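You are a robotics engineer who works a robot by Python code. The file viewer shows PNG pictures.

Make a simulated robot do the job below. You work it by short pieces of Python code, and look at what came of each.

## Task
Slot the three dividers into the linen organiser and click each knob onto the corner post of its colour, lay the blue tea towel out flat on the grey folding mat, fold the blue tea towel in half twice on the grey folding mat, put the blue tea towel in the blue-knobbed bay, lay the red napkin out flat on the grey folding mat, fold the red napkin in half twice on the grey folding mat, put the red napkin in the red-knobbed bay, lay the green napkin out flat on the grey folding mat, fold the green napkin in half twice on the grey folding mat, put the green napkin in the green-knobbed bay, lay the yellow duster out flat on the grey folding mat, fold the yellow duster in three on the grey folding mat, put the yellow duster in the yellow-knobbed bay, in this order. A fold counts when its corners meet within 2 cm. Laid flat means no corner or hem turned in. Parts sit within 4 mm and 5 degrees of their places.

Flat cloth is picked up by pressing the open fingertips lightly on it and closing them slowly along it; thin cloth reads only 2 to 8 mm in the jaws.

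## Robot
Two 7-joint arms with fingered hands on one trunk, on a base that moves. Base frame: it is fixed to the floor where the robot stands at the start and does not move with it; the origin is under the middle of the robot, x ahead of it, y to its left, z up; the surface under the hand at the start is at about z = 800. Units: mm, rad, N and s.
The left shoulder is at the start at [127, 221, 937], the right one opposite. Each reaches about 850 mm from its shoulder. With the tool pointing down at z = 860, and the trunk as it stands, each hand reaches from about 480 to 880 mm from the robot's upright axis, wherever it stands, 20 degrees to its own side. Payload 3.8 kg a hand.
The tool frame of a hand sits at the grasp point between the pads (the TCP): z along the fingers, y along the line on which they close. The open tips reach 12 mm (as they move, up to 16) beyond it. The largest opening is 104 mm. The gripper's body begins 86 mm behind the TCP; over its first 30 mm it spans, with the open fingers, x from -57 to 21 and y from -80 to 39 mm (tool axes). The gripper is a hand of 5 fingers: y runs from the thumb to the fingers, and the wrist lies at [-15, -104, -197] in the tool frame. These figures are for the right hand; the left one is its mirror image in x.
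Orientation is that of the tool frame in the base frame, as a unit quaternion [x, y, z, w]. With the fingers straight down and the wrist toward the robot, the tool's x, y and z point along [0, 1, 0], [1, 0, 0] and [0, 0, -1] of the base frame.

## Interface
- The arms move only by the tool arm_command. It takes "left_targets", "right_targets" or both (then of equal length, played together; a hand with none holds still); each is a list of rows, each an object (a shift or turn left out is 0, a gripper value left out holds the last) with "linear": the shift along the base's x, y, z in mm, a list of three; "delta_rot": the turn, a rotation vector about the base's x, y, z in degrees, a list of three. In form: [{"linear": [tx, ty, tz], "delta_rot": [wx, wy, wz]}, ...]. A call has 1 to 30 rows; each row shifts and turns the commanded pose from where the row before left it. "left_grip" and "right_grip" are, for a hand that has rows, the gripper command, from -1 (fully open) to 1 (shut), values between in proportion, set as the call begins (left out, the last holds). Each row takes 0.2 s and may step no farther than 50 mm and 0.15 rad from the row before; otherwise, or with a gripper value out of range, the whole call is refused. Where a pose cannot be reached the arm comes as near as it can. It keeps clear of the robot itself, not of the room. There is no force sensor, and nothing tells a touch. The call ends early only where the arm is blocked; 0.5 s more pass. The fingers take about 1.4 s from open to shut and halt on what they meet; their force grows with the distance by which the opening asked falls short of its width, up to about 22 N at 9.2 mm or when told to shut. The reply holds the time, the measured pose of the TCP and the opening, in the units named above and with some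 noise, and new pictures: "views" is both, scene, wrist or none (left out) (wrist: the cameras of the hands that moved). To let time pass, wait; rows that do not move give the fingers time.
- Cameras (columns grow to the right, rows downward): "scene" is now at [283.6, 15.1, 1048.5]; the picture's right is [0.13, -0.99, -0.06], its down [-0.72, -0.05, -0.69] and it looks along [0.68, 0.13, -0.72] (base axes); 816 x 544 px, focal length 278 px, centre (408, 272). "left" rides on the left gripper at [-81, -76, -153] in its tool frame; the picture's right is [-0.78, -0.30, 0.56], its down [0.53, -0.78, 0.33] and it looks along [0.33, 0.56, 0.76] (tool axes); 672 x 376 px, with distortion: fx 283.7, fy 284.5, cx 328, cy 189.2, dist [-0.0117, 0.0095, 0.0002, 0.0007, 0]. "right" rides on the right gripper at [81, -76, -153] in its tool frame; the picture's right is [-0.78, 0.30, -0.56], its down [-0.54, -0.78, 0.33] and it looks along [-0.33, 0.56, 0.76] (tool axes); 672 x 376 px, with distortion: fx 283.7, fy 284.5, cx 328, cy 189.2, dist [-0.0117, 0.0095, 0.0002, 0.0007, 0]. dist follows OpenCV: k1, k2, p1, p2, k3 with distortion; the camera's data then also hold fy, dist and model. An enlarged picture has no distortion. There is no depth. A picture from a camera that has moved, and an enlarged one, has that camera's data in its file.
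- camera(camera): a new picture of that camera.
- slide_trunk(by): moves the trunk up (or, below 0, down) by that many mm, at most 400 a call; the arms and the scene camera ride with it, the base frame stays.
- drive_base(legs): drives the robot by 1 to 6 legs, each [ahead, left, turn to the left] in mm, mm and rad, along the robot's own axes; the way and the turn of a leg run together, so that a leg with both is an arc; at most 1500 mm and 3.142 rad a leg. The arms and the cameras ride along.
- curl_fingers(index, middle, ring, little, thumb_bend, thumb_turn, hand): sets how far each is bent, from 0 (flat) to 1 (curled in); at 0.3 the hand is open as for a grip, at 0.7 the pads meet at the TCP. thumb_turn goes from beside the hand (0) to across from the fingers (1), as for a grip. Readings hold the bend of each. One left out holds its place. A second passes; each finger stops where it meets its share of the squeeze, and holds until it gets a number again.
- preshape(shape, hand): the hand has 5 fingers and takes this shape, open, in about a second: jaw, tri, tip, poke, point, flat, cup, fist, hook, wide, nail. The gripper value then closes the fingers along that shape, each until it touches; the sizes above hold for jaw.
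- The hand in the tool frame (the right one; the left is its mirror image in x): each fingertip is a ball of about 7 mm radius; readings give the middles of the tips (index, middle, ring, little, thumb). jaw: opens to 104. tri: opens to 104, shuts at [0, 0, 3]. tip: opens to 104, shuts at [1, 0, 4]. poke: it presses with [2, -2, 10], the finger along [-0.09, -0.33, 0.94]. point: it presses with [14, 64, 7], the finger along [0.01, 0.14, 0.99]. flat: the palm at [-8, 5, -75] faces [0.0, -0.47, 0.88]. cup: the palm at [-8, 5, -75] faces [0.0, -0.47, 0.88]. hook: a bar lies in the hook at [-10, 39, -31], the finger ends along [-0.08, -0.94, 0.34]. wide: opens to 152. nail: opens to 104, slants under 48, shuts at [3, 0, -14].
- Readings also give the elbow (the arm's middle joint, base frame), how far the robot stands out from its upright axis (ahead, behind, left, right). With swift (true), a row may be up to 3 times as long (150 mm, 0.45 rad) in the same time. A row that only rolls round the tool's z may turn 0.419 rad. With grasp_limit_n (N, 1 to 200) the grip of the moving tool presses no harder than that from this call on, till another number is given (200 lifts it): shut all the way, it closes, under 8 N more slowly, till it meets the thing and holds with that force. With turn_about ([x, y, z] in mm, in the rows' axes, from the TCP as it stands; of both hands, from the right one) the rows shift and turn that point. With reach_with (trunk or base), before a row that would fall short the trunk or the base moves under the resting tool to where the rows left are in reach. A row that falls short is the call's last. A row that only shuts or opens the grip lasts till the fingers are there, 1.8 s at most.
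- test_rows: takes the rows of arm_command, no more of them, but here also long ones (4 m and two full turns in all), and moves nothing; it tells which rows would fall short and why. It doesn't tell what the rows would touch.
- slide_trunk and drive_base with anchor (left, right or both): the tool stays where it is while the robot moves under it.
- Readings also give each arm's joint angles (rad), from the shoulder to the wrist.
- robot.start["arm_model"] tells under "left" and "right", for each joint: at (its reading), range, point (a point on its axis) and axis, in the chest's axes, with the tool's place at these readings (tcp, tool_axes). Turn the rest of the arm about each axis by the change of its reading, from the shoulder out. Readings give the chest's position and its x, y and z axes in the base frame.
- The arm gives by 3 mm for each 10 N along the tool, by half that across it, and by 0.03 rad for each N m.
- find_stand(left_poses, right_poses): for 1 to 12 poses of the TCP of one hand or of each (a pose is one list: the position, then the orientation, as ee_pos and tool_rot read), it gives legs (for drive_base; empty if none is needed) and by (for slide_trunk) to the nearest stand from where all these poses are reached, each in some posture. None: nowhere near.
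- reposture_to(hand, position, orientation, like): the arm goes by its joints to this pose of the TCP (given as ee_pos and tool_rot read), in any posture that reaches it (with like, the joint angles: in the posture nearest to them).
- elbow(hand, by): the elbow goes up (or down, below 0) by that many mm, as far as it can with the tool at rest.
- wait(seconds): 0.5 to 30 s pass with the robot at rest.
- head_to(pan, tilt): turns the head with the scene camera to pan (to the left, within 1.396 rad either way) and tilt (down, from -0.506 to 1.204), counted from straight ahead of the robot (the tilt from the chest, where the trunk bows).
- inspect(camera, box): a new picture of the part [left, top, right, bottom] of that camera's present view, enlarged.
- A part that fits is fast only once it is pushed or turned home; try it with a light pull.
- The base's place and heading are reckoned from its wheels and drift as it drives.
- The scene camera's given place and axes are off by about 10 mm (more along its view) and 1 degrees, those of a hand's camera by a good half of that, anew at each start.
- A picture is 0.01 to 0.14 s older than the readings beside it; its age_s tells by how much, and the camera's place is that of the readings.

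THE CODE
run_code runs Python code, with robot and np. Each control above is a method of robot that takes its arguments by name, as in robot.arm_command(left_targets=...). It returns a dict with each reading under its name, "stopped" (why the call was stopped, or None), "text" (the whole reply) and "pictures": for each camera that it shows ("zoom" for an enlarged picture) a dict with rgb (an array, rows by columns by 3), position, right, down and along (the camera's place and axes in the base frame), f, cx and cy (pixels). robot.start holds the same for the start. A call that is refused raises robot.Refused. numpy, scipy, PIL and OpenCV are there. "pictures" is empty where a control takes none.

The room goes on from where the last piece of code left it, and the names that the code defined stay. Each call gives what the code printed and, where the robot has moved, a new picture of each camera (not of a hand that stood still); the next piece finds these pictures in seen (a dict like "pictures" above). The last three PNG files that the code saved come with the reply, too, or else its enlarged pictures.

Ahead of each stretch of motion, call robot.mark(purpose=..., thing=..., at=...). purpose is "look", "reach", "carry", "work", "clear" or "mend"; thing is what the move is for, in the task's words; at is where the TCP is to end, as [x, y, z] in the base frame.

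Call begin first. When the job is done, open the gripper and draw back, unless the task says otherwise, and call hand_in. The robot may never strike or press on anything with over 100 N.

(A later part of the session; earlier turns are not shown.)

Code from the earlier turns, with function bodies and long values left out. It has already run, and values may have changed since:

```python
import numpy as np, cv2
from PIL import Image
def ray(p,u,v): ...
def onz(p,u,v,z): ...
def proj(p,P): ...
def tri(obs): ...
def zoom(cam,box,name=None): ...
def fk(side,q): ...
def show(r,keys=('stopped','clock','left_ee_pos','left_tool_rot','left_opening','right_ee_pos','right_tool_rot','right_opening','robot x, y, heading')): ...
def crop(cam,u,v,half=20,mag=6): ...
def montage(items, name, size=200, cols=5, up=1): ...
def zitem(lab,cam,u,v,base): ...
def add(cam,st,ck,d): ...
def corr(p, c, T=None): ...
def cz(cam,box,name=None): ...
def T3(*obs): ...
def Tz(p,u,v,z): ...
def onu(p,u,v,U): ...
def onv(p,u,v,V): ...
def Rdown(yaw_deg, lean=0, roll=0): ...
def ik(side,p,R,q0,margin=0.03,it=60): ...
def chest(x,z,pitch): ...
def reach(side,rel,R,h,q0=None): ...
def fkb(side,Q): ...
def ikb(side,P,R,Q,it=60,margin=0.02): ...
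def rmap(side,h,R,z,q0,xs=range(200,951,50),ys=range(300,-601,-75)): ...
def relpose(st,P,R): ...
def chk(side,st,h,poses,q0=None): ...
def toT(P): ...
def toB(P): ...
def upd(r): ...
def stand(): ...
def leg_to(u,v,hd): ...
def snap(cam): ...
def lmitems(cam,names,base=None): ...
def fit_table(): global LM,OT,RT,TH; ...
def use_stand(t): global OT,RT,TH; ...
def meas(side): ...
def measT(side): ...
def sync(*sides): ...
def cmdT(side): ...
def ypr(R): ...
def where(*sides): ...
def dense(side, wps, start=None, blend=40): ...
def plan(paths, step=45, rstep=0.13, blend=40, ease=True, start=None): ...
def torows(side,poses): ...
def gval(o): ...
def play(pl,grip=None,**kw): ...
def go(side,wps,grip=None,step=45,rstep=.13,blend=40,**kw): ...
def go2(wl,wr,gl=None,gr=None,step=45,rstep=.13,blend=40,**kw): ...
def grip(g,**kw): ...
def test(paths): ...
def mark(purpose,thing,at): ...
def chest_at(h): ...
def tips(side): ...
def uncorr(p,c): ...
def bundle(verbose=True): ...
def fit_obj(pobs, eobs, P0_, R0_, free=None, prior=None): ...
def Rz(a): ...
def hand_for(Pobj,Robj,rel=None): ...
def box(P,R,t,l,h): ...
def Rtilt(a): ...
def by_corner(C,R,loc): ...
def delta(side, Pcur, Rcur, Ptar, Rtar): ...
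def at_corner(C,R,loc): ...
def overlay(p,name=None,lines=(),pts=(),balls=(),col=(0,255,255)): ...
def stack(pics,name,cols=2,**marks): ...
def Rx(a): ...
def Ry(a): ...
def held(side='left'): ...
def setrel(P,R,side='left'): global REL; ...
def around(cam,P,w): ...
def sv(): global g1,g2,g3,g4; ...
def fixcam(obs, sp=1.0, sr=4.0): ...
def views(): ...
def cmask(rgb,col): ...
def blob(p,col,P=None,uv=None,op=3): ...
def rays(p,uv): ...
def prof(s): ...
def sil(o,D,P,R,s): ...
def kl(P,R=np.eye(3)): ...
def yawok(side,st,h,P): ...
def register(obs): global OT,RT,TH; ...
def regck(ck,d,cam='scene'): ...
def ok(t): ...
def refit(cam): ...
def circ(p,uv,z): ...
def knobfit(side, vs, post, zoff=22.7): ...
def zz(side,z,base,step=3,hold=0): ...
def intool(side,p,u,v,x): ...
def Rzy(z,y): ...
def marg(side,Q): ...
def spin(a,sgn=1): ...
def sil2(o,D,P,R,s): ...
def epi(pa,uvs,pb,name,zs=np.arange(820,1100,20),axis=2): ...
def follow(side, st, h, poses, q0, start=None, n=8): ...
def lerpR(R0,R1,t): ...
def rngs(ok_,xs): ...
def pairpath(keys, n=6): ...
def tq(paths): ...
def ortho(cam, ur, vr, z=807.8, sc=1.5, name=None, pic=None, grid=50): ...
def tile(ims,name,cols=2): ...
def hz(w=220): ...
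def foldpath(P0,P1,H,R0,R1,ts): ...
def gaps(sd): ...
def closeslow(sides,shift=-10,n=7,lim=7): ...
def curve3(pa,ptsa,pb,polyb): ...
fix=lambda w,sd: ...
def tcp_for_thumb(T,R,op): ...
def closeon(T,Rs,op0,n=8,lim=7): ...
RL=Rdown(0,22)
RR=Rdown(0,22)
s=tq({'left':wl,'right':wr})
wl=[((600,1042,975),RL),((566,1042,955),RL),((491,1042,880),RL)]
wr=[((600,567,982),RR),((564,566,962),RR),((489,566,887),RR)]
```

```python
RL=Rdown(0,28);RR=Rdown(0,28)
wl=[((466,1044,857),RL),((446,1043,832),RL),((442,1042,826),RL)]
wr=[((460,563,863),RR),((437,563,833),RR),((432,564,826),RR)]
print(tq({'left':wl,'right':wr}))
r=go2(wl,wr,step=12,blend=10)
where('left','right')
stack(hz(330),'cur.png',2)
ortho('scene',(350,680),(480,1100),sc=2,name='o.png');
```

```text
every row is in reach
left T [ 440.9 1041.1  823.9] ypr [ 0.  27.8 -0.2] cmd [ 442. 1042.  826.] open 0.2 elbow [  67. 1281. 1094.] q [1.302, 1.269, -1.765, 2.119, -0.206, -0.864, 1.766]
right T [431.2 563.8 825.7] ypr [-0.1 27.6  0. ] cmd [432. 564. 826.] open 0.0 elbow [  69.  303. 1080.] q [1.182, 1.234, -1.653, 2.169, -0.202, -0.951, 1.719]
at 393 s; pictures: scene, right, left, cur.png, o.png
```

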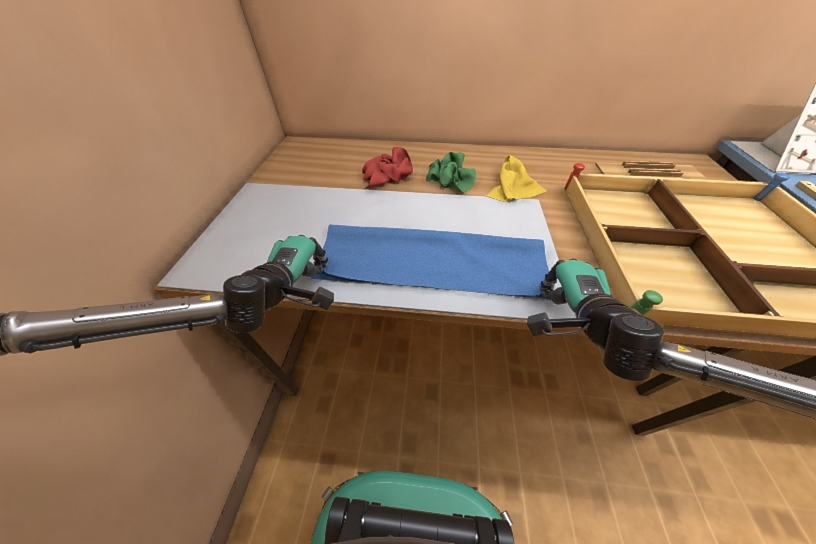

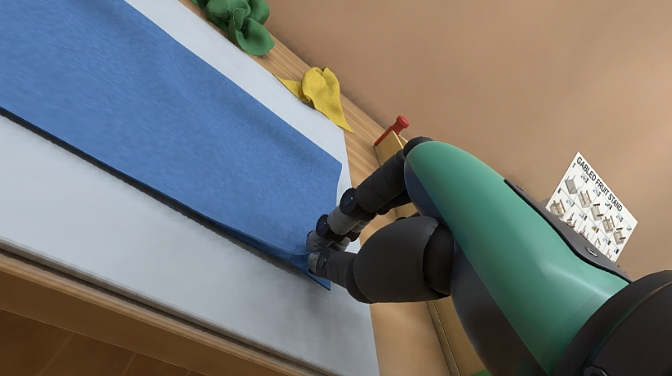

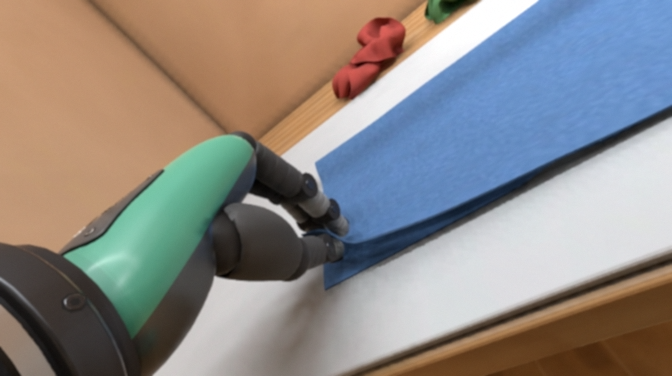

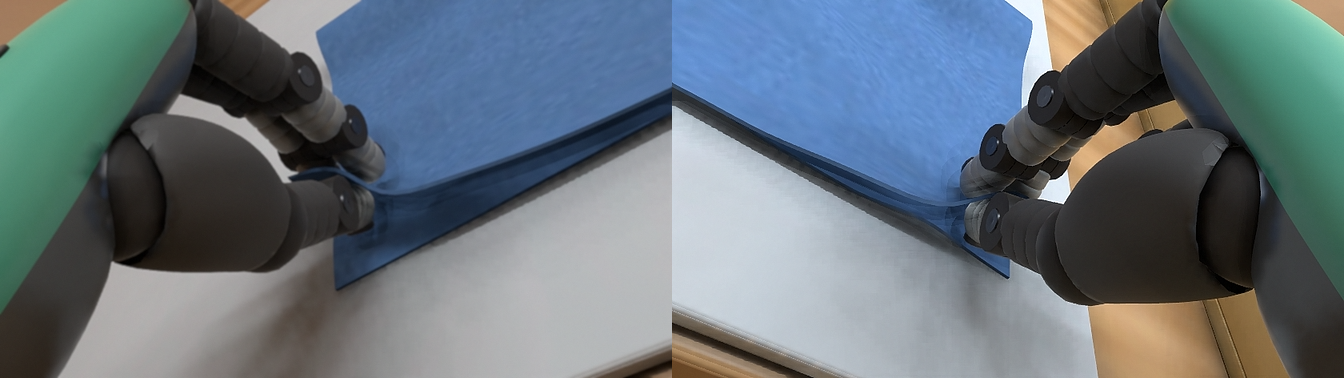

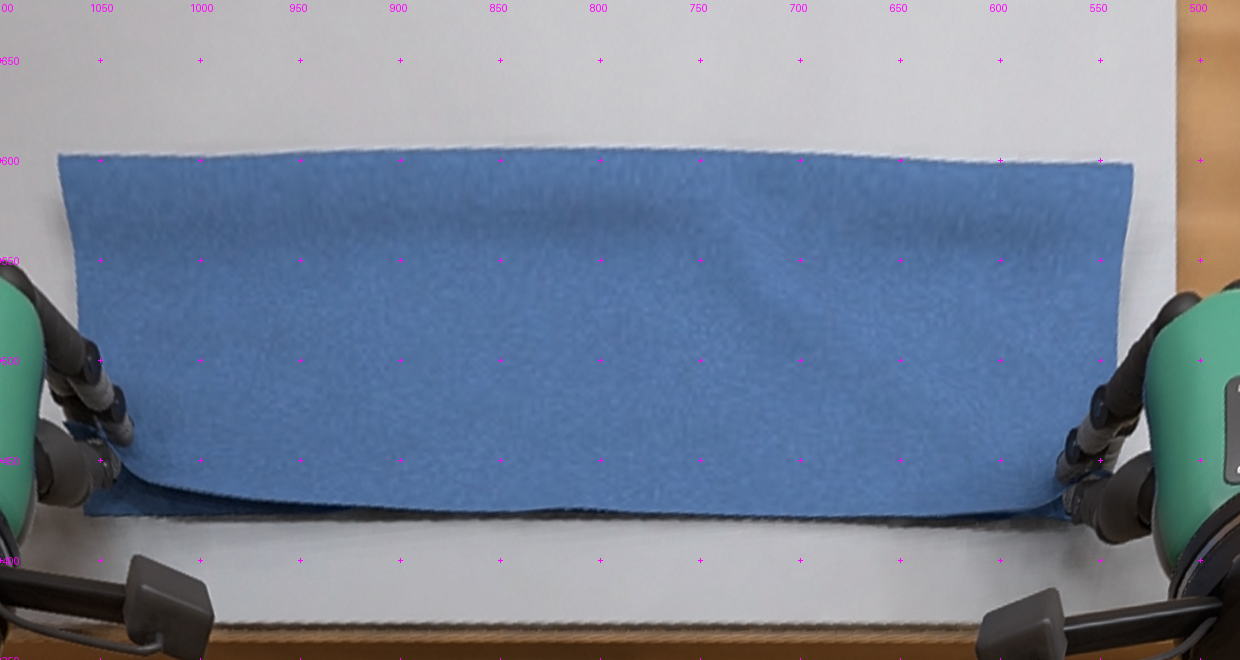

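```python
mark('clear','blue tea towel',(440,600,900))
r=go2([((428,1042,829),Rdown(0,14))],[((418,564,829),Rdown(0,14))],gl=36,gr=36,step=3.5,rstep=.06,grasp_limit_n=200)
r=go2([((430,1040,860),Rdown(0,10)),((490,990,915),Rdown(-30,0))],[((420,565,860),Rdown(0,10)),((420,640,915),Rdown(30,0))],step=30)
tile([ortho('scene',(c[0]-40,c[0]+40),(c[1]-40,c[1]+40),sc=6,grid=20)[0] for c in ((423,1058),(423,548))],'cur.png',2)
ortho('scene',(350,680),(480,1100),sc=2,name='o.png');
```

```text
at 397 s; pictures: scene, right, left, cur.png, o.png
```

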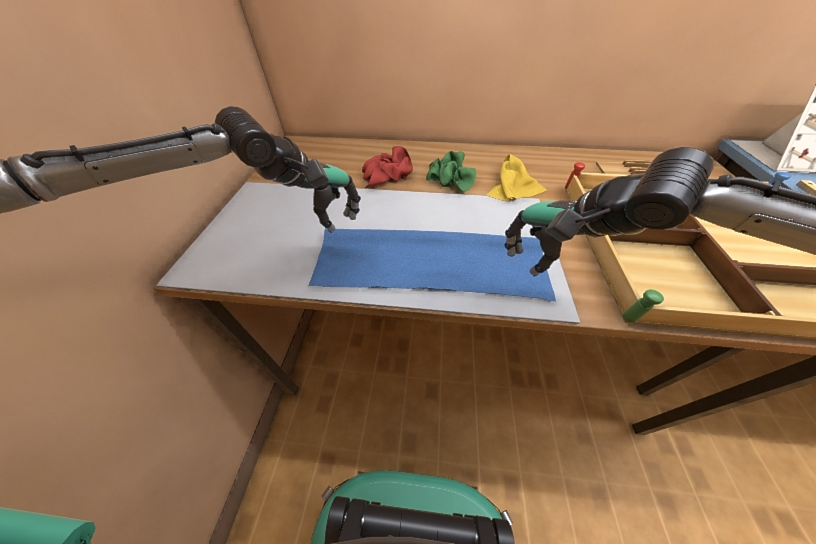

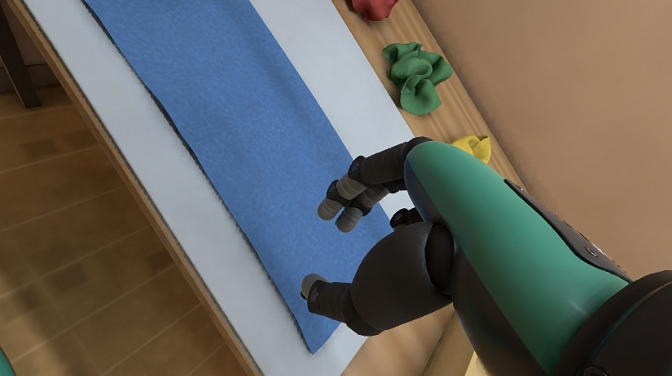

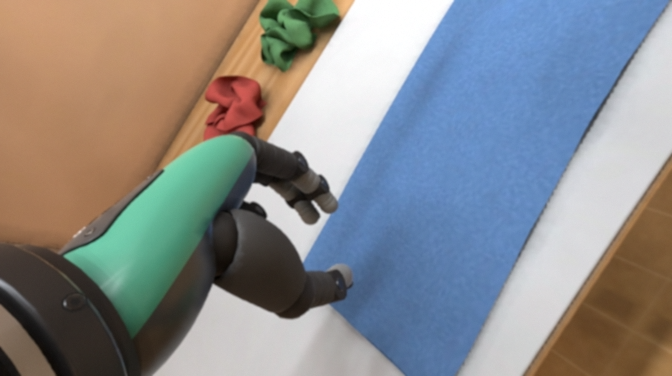

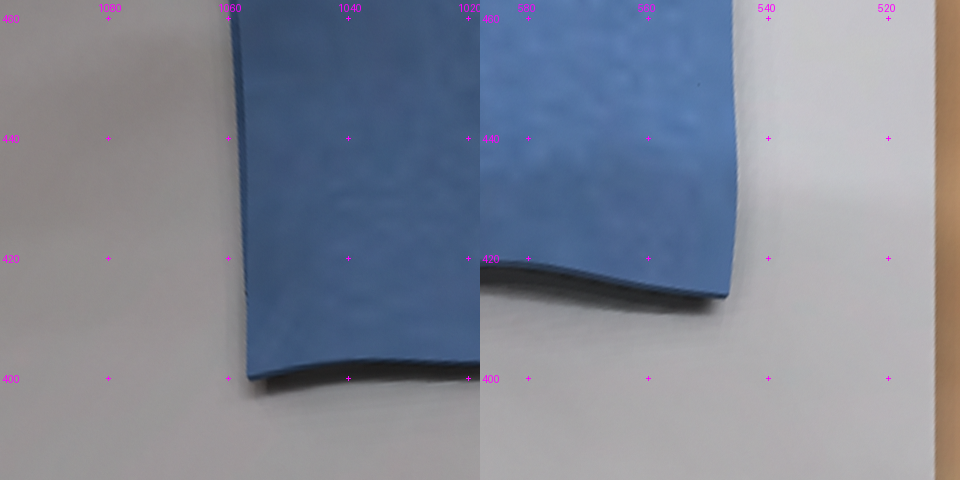

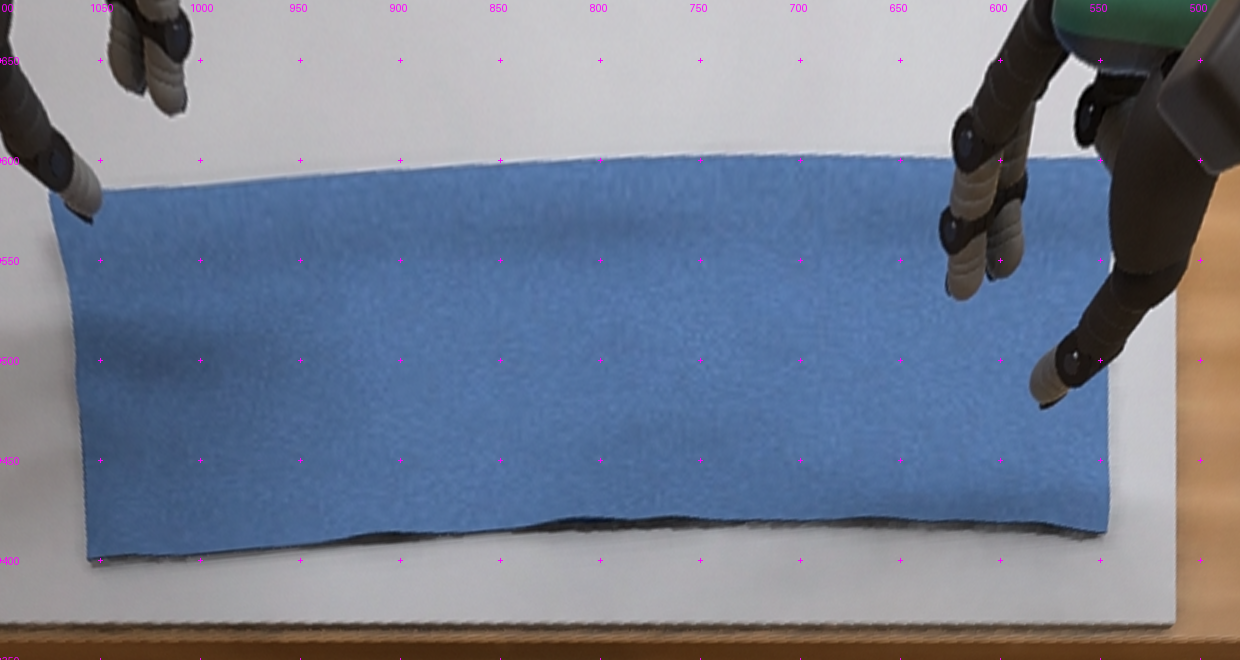

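```python
st=stand();print(st)
def rel(w,ns):  # poses meant for stand ns (heading 0), expressed for the present stand
    s_=stand();return [(np.array(P,float)-[ns[0]-s_[0],ns[1]-s_[1],0],R) for P,R in w]
for ns in ((-20,750),(-40,760),(-89,788)):
    RLf=Rdown(-90,0);RRn=Rdown(90,0)
    path=[(803,870),(803,816),(840,1000),(900,1090),(840,1060),(600,835)]
    wl=[((568,v,z),RLf) for v,z in path];wr=[((442,v,z),RRn) for v,z in path]
    print(ns,tq({'left':rel(wl,ns),'right':rel(wr,ns)}))
```

```text
[-88.32 787.35   0.18]
(-20, 750) every row is in reach
(-40, 760) left hand would fall short: row 6 (row 6: the arm is stretched; short by 58.0 mm and 0.0 rad; the last pose is in reach with the trunk moved by -50.0 mm; with reach_with 
(-89, 788) left hand would fall short: row 1, 2, 3, 4, 5, 6 (row 1: the arm is stretched; short by 11.0 mm and 0.052 rad; no clear posture reaches the last pose from here; it does w
at 397 s; pictures: scene
```

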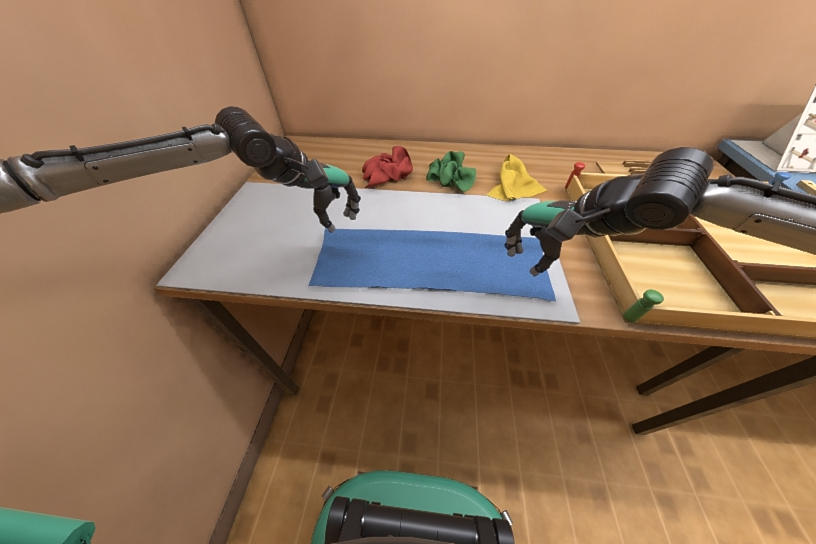

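```python
mark('reach','blue tea towel',(442,803,816))
r=upd(robot.drive_base(legs=[leg_to(0,742,0)]));print(r['stopped']);sync();print(stand())
ck=montage(lmitems('scene',['mnr','mfr','mnl','mfl']),'m_s.png',size=200,cols=4)
ortho('scene',(350,680),(480,1100),sc=2,name='o.png');
```

```text
None
[ -1.54 741.66  -0.11]
at 399 s; pictures: scene, right, left, m_s.png, o.png
```

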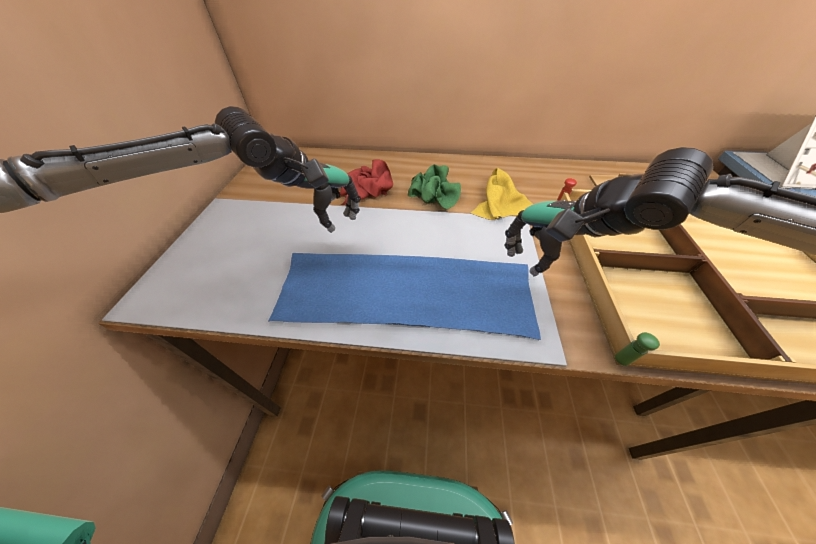

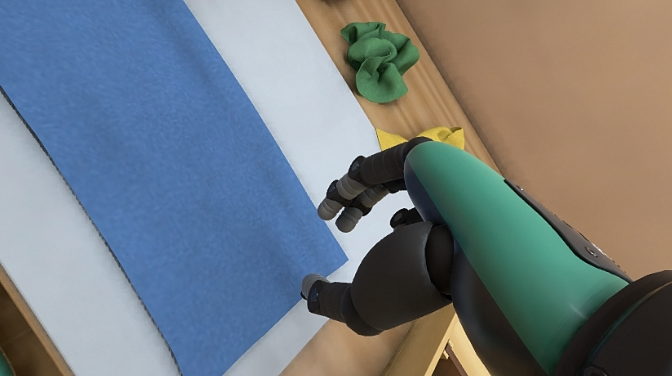

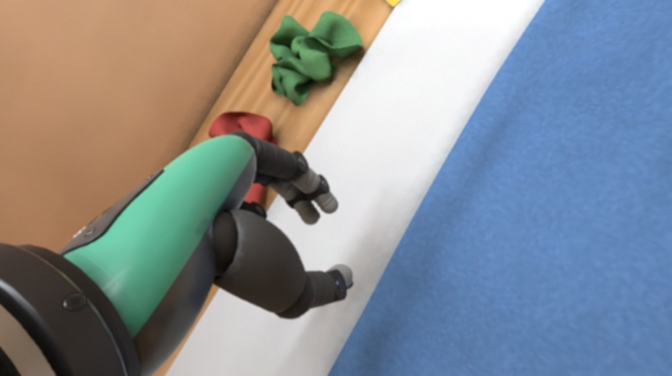

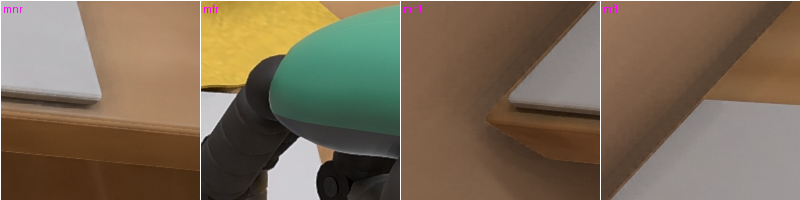

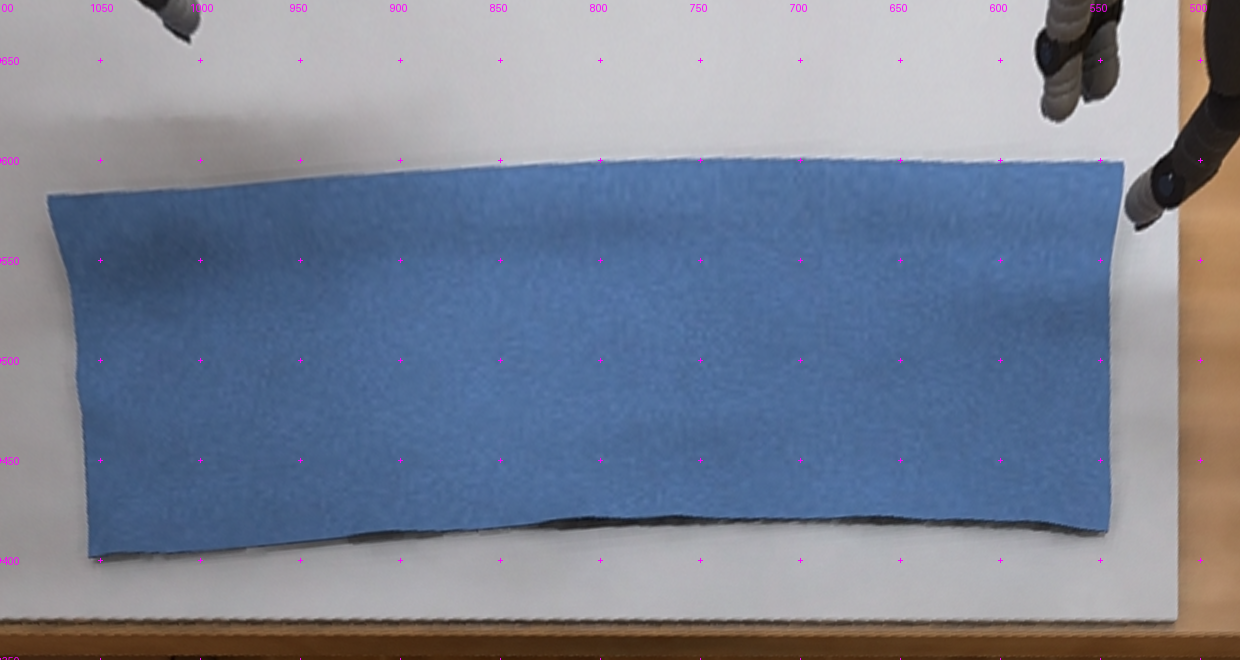

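```python
regck(ck,dict(mnr=(102,97),mnl=(509,98),mfl=(705,99)))
RLf=Rdown(-89,-1);RRn=Rdown(91,-1)
PL=np.array([566,805.5,816.5]);PR=np.array([446,802,816.5])
wl=[((580,850,890),Rdown(-65,0)),(PL+[0,0,25],RLf)];wr=[((455,730,890),Rdown(65,0)),(PR+[0,0,25],RRn)]
s=tq({'left':wl+[(PL,RLf)],'right':wr+[(PR,RRn)]});print(s)
if 'every' in s:
    r=go2(wl,wr,gl=80,gr=80,step=35)
    where('left','right')
    r=go2([(PL,RLf)],[(PR,RRn)],step=8)
    where('left','right')
    mark('work','blue tea towel',PR)
    r=play({sd:[cmdT(sd)]*7 for sd in('left','right')},{'left':35,'right':35},grasp_limit_n=7)
    where('left','right')
    stack(hz(400),'cur.png',2)
    ortho('scene',(350,680),(480,1100),sc=2,name='o.png');
```

```text
shift [ 0.65 -1.67 -0.38] res [ 0.6 -0.1 -0.6 -0.5 -0.  -0.2] stand [ -2.81 742.84  -0.08]
every row is in reach
left T [565.7 805.4 841. ] ypr [-88.8  -0.7   0.2] cmd [566.  805.5 841.5] open 78.1 elbow [ 309. 1097. 1088.] q [1.497, 0.557, -1.541, 1.25, 1.958, -1.047, -1.031]
right T [446.7 802.  840.8] ypr [91.2 -0.9  0.1] cmd [446.  802.  841.5] open 79.5 elbow [ 315.  408. 1081.] q [1.478, 0.499, -1.59, 1.677, 1.648, -0.894, -0.517]
left T [565.2 805.9 819.3] ypr [-88.8  -0.5   0.5] cmd [566.  805.5 816.5] open 77.8 elbow [ 308. 1087. 1078.] q [1.452, 0.539, -1.538, 1.215, 1.948, -1.021, -1.066]
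right T [446.1 802.4 819.1] ypr [90.9 -0.7 -0.1] cmd [446.  802.  816.5] open 79.3 elbow [ 315.  412. 1070.] q [1.435, 0.489, -1.602, 1.649, 1.623, -0.86, -0.539]
left T [566.2 805.2 819.5] ypr [-88.7  -0.5   0.5] cmd [566.  805.5 816.5] open 33.1 elbow [ 309. 1088. 1078.] q [1.452, 0.538, -1.536, 1.211, 1.948, -1.021, -1.066]
right T [445.  804.2 819.6] ypr [90.9 -0.6 -0.1] cmd [446.  802.  816.5] open 27.7 elbow [ 312.  412. 1068.] q [1.435, 0.489, -1.6, 1.649, 1.625, -0.86, -0.541]
at 405 s; pictures: scene, right, left, cur.png, o.png
```

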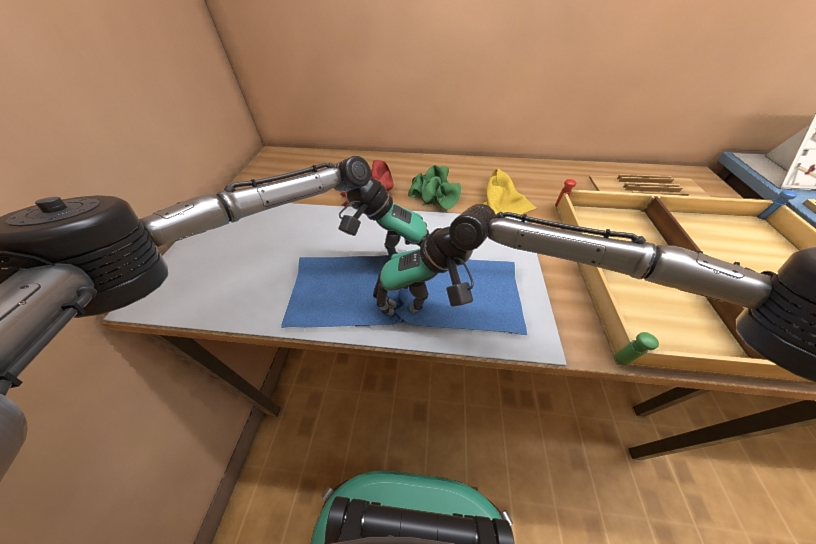

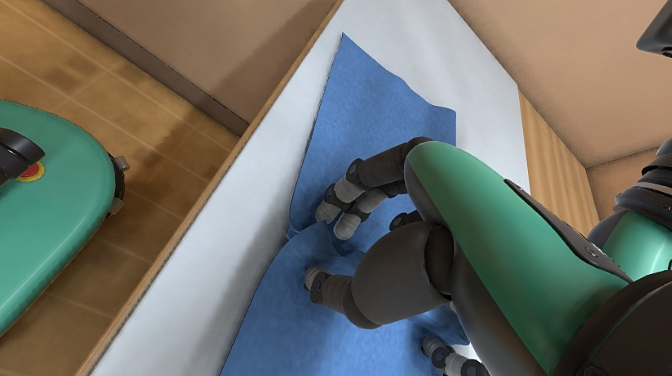

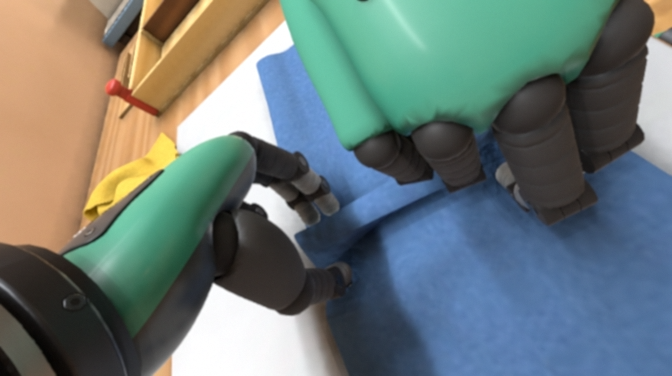

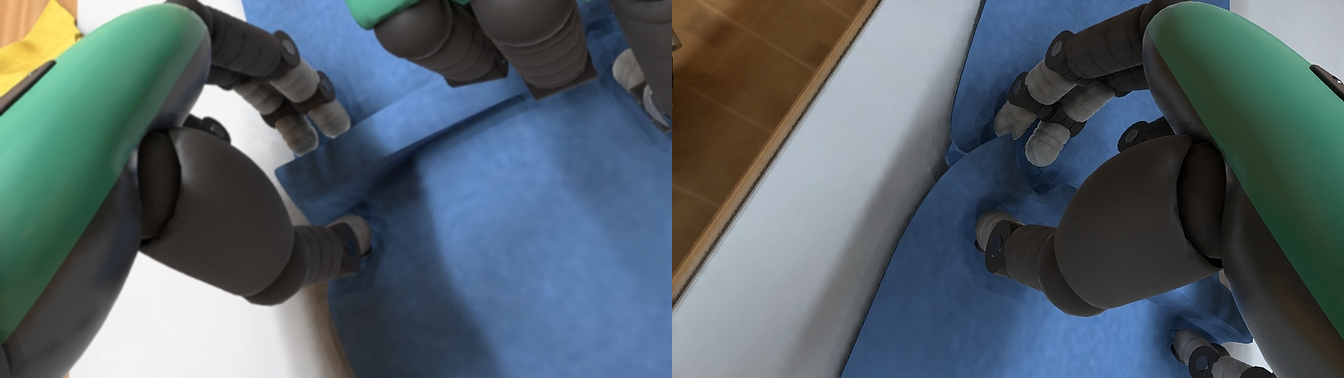

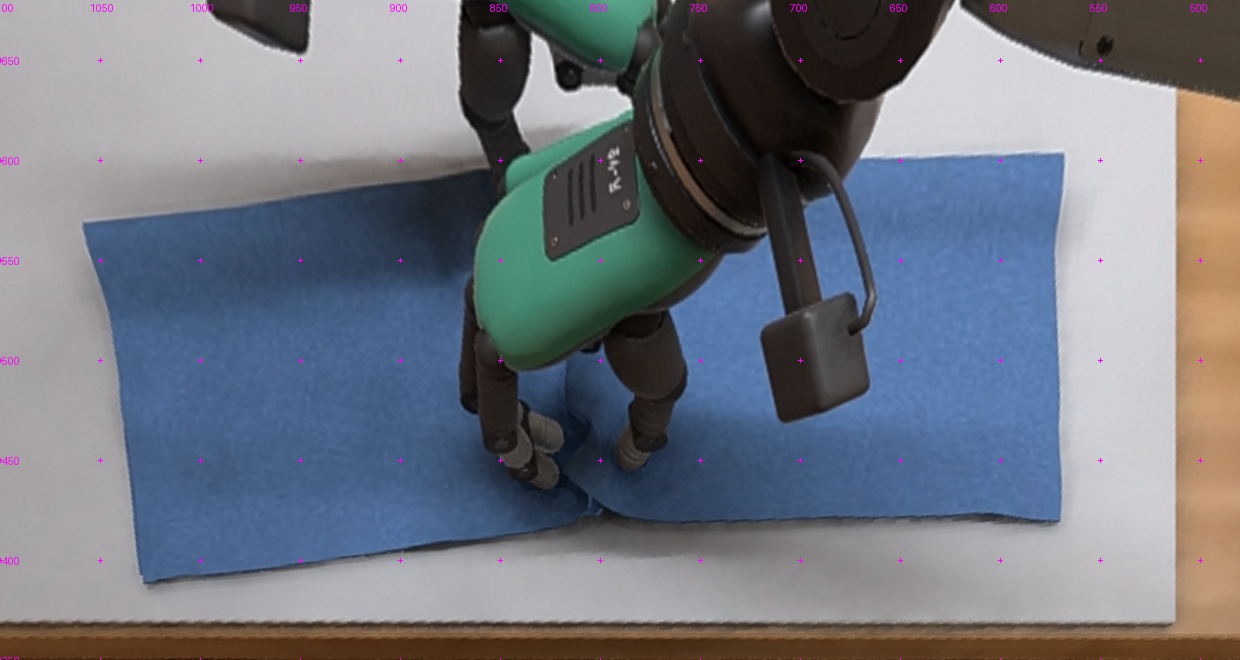

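```python
r=play({sd:[cmdT(sd)]*7 for sd in('left','right')},{'left':0,'right':0},grasp_limit_n=7)
where('left','right');print(gaps('left'),gaps('right'))
p1=hz(300)
i1=ortho('scene',(350,680),(480,1100),sc=1.5)[0]
r=go2([(PL+[0,0,55],RLf)],[(PR+[0,0,55],RRn)],gl=0,gr=0,step=10,grasp_limit_n=14)
where('left','right');print(gaps('left'),gaps('right'))
stack(p1+hz(300),'cur.png',2)
tile([i1,around('scene',(440,802,830),200) and Image.fromarray(around('scene',(440,802,830),200)['rgb'])],'o.png',2)
```

```text
left T [564.8 804.8 820.6] ypr [-88.8  -0.5   0.5] cmd [566.  805.5 816.5] open 1.5 elbow [ 310. 1092. 1081.] q [1.454, 0.538, -1.538, 1.215, 1.946, -1.021, -1.063]
right T [445.  802.1 819.3] ypr [90.9 -0.8 -0.1] cmd [446.  802.  816.5] open 11.3 elbow [ 313.  412. 1071.] q [1.435, 0.489, -1.6, 1.649, 1.623, -0.862, -0.541]
[23.6 22.5] [22.  19.3]
left T [566.2 806.  872.5] ypr [-88.7  -0.5   0.2] cmd [566.  805.5 871.5] open 0.1 elbow [ 310. 1096. 1105.] q [1.553, 0.574, -1.534, 1.285, 1.972, -1.082, -0.991]
right T [447.1 802.8 871.2] ypr [90.9 -0.8 -0.1] cmd [446.  802.  871.5] open 6.8 elbow [ 317.  407. 1094.] q [1.529, 0.51, -1.562, 1.709, 1.677, -0.935, -0.485]
[17.3 17.9] [18.5 17.2]
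at 409 s; pictures: scene, right, left, cur.png, o.png
```

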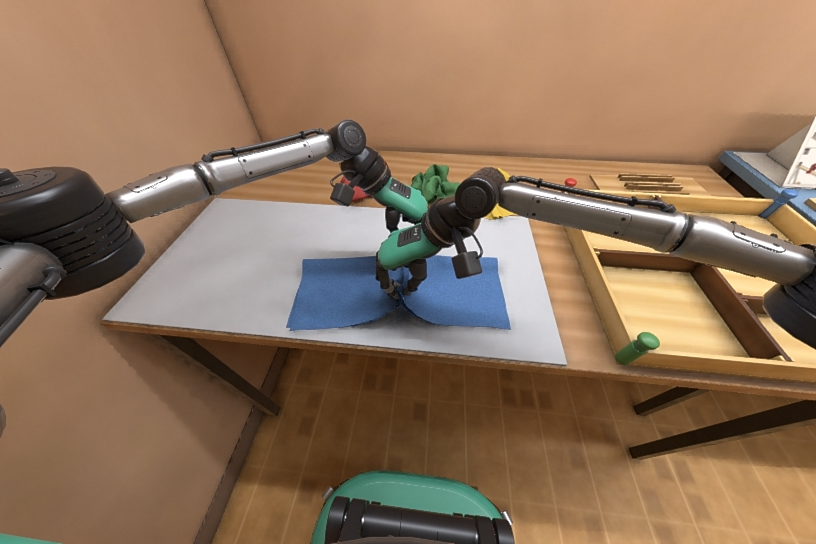

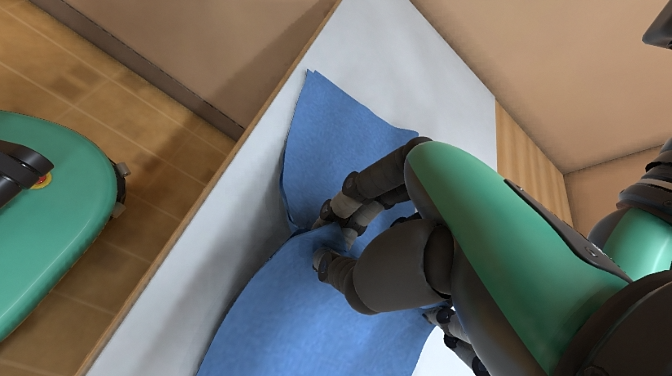

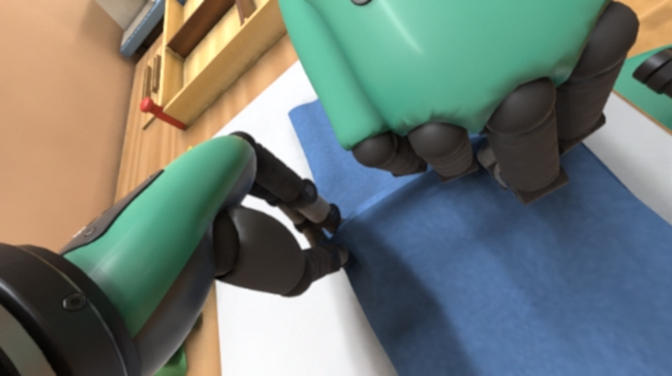

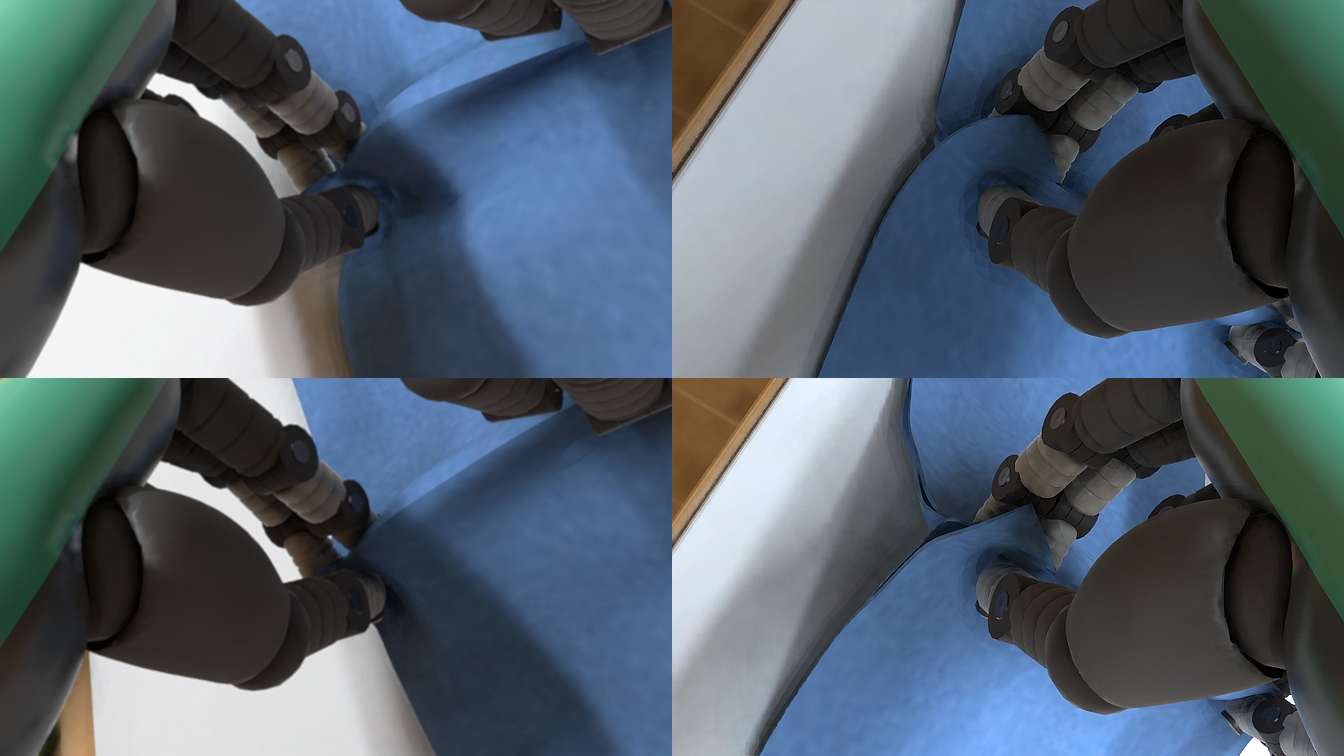

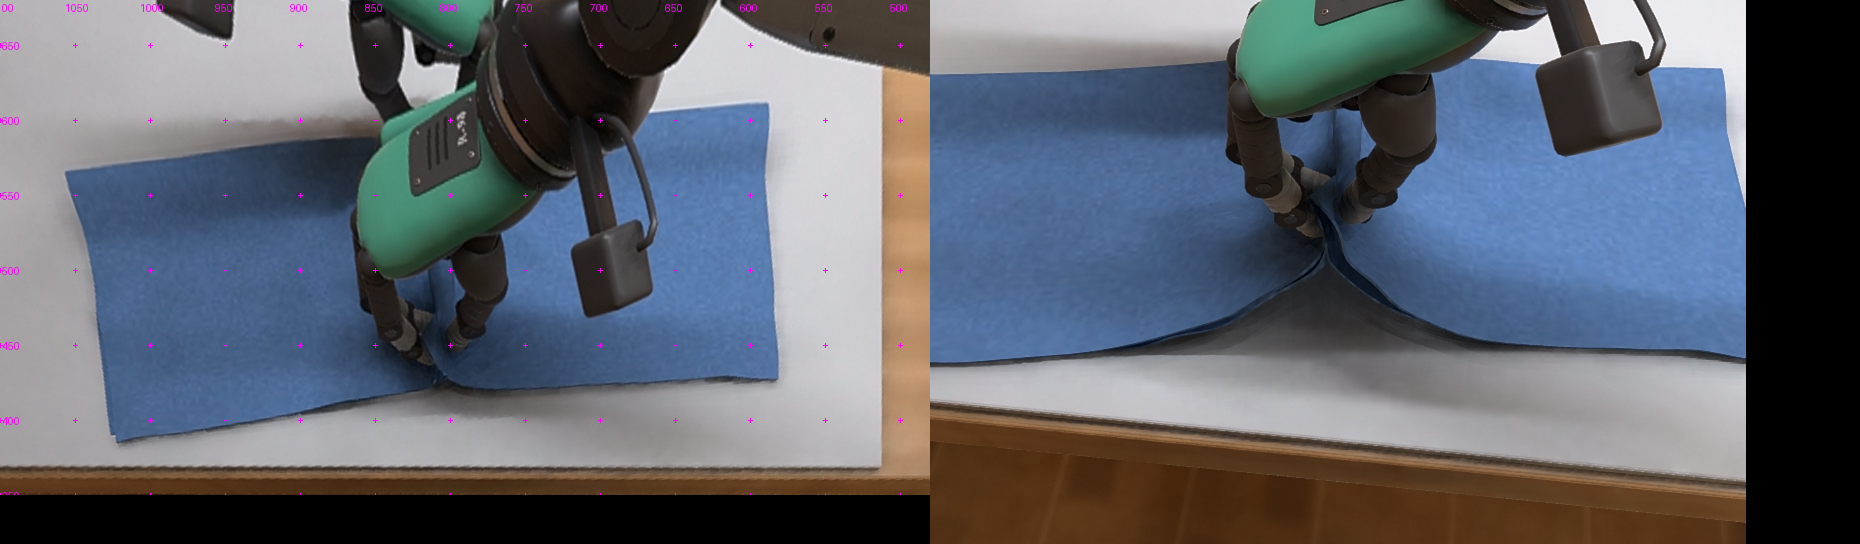

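```python
ortho('scene',(350,680),(480,1100),sc=2,name='o.png');
stack([around('left',PL+[0,0,50],200),snap('left')],'cur.png',2)
```

```text
at 409 s; pictures: o.png, cur.png
```

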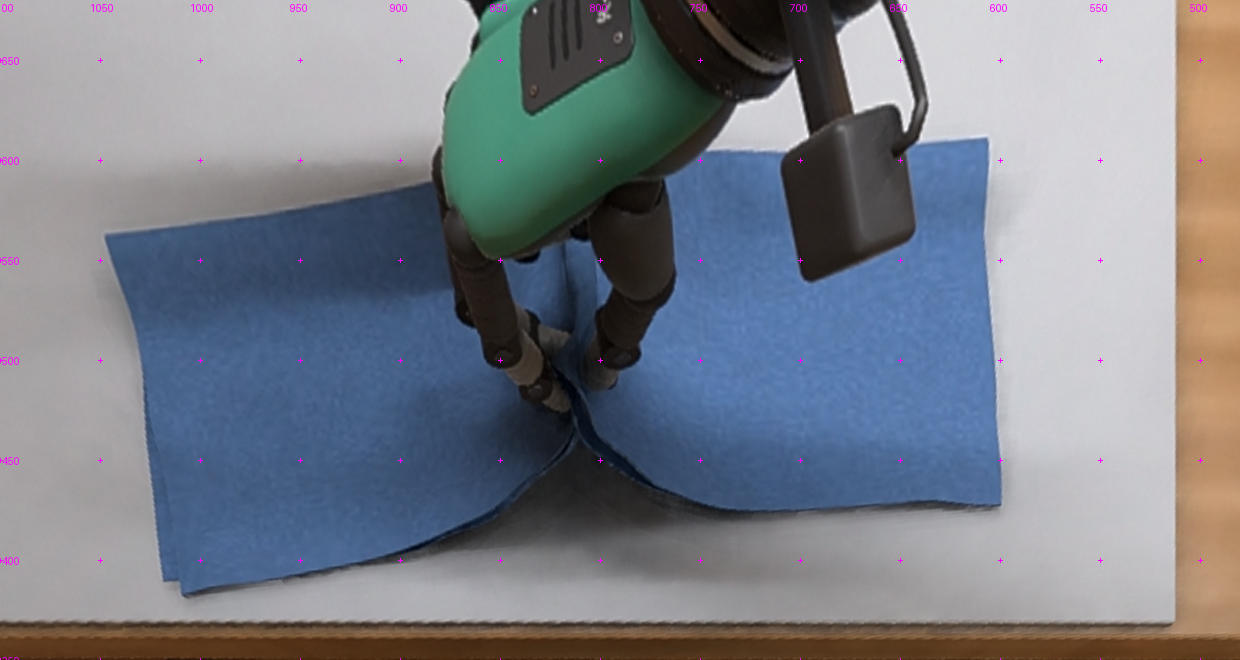

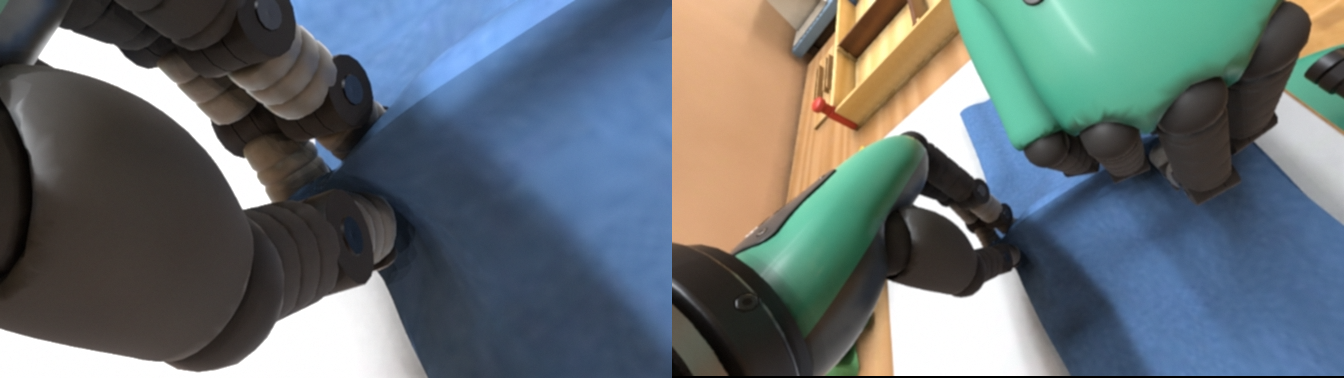

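```python
mark('mend','blue tea towel',PL+[0,12,10])
r=go2([(PL+[0,0,12],RLf)],[(PR+[0,0,8],RRn)],step=12)
r=go('left',[(PL+[0,6,16],RLf)],grip=76,step=2,grasp_limit_n=200)
where('left','right')
ortho('scene',(350,680),(480,1100),sc=2,name='o.png');
stack([around('left',PL,340),snap('right')],'cur.png',2)
```

```text
left T [565.5 812.  834. ] ypr [-88.8  -0.9   0.3] cmd [566.  811.5 832.5] open 74.7 elbow [ 308. 1098. 1083.] q [1.477, 0.567, -1.527, 1.25, 1.946, -1.045, -1.044]
right T [446.7 802.9 823.8] ypr [90.9 -0.8 -0.1] cmd [446.  802.  824.5] open 6.8 elbow [ 310.  409. 1070.] q [1.445, 0.494, -1.593, 1.662, 1.623, -0.876, -0.529]
at 412 s; pictures: scene, right, left, o.png, cur.png
```

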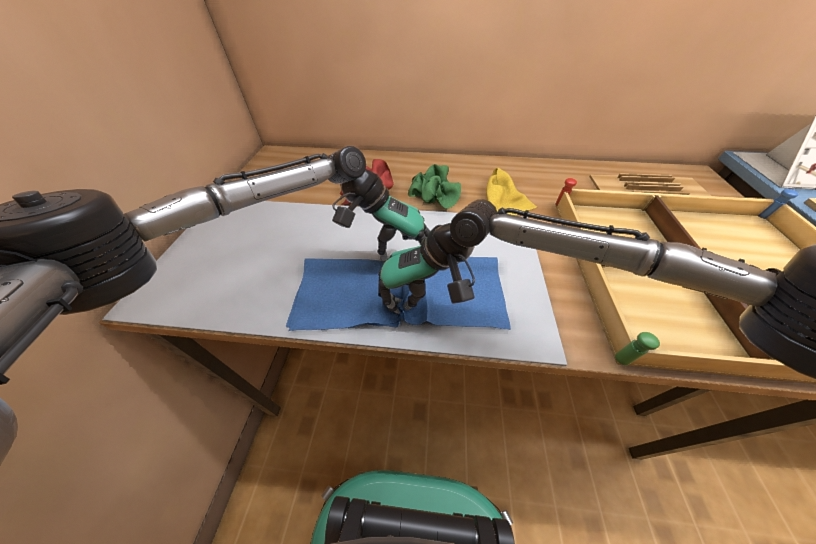

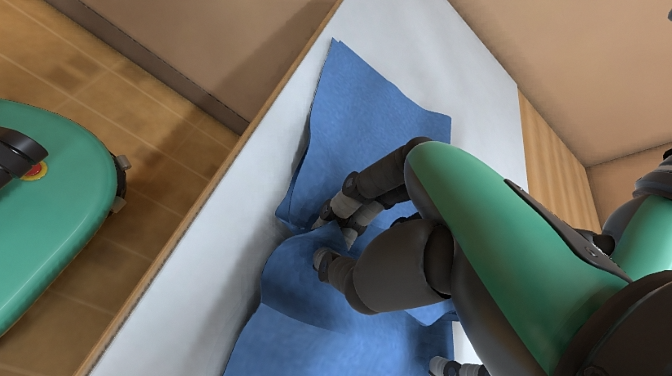

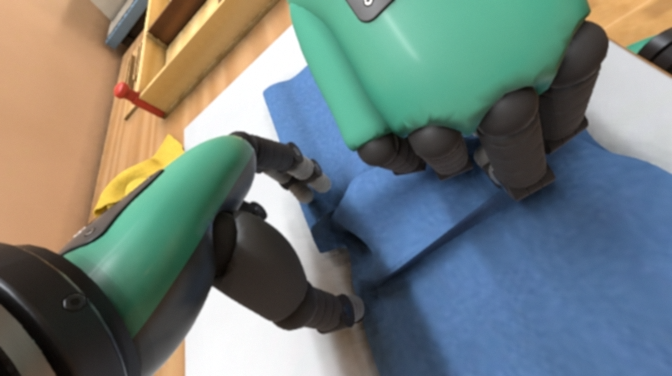

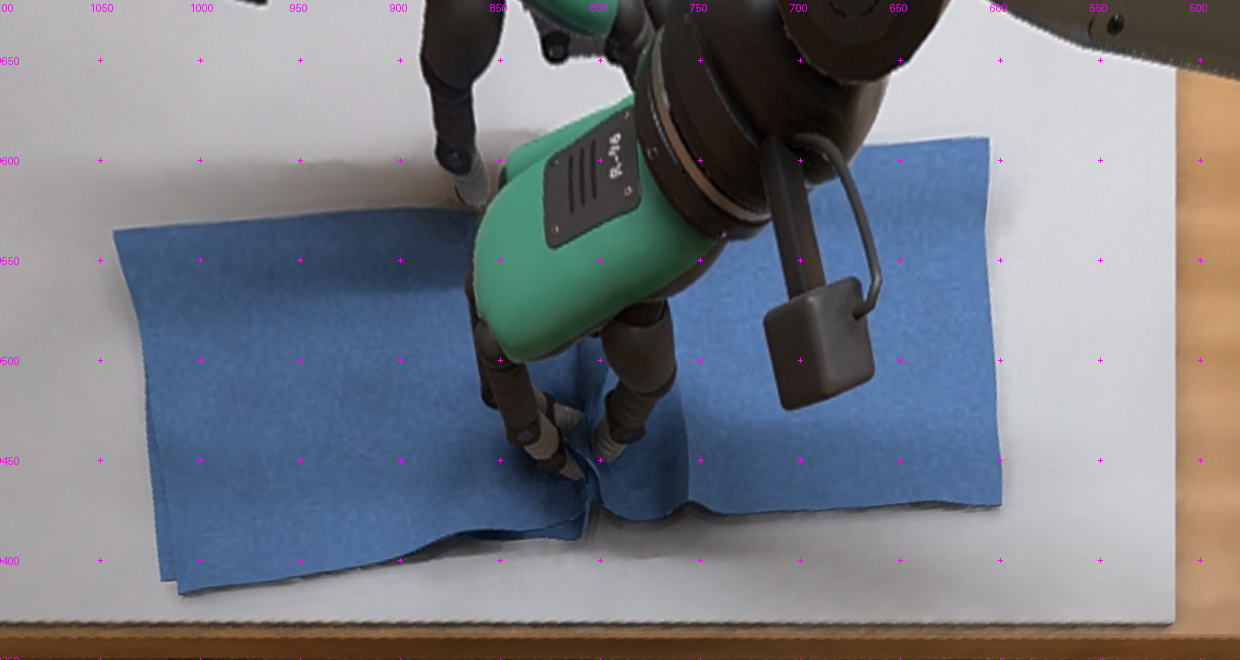

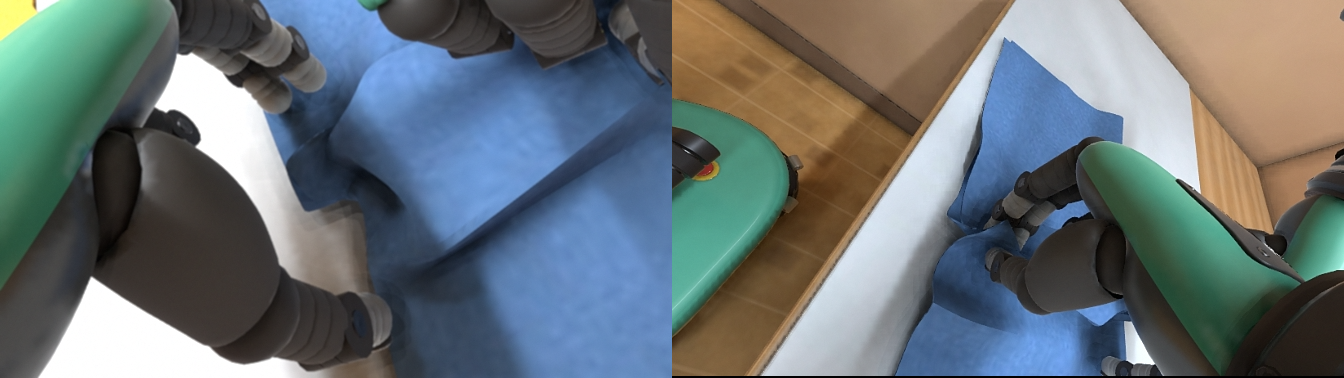

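```python
mark('mend','blue tea towel',(505,573,817))
r=go('right',[(PR+[0,0,16],RRn)],grip=50,step=2.5)
RL=Rdown(7,-0.7);RR=Rdown(3,-0.7)
wl=[(PL+[0,8,60],RLf),((500,950,890),Rdown(-25,0)),((473,1000,840),RL)]
wr=[(PR+[0,0,60],RRn),((490,680,890),Rdown(30,0)),((511,630,840),RR)]
s=tq({'left':wl+[((505,1036,816),Rdown(0,-0.7))],'right':wr+[((505,573,816),Rdown(0,-0.7))]});print(s)
r=go2(wl,wr,gl=100,gr=100,step=35)
ortho('scene',(350,680),(480,1100),sc=2,name='o.png');
```

```text
every row is in reach
at 418 s; pictures: scene, right, left, o.png
```

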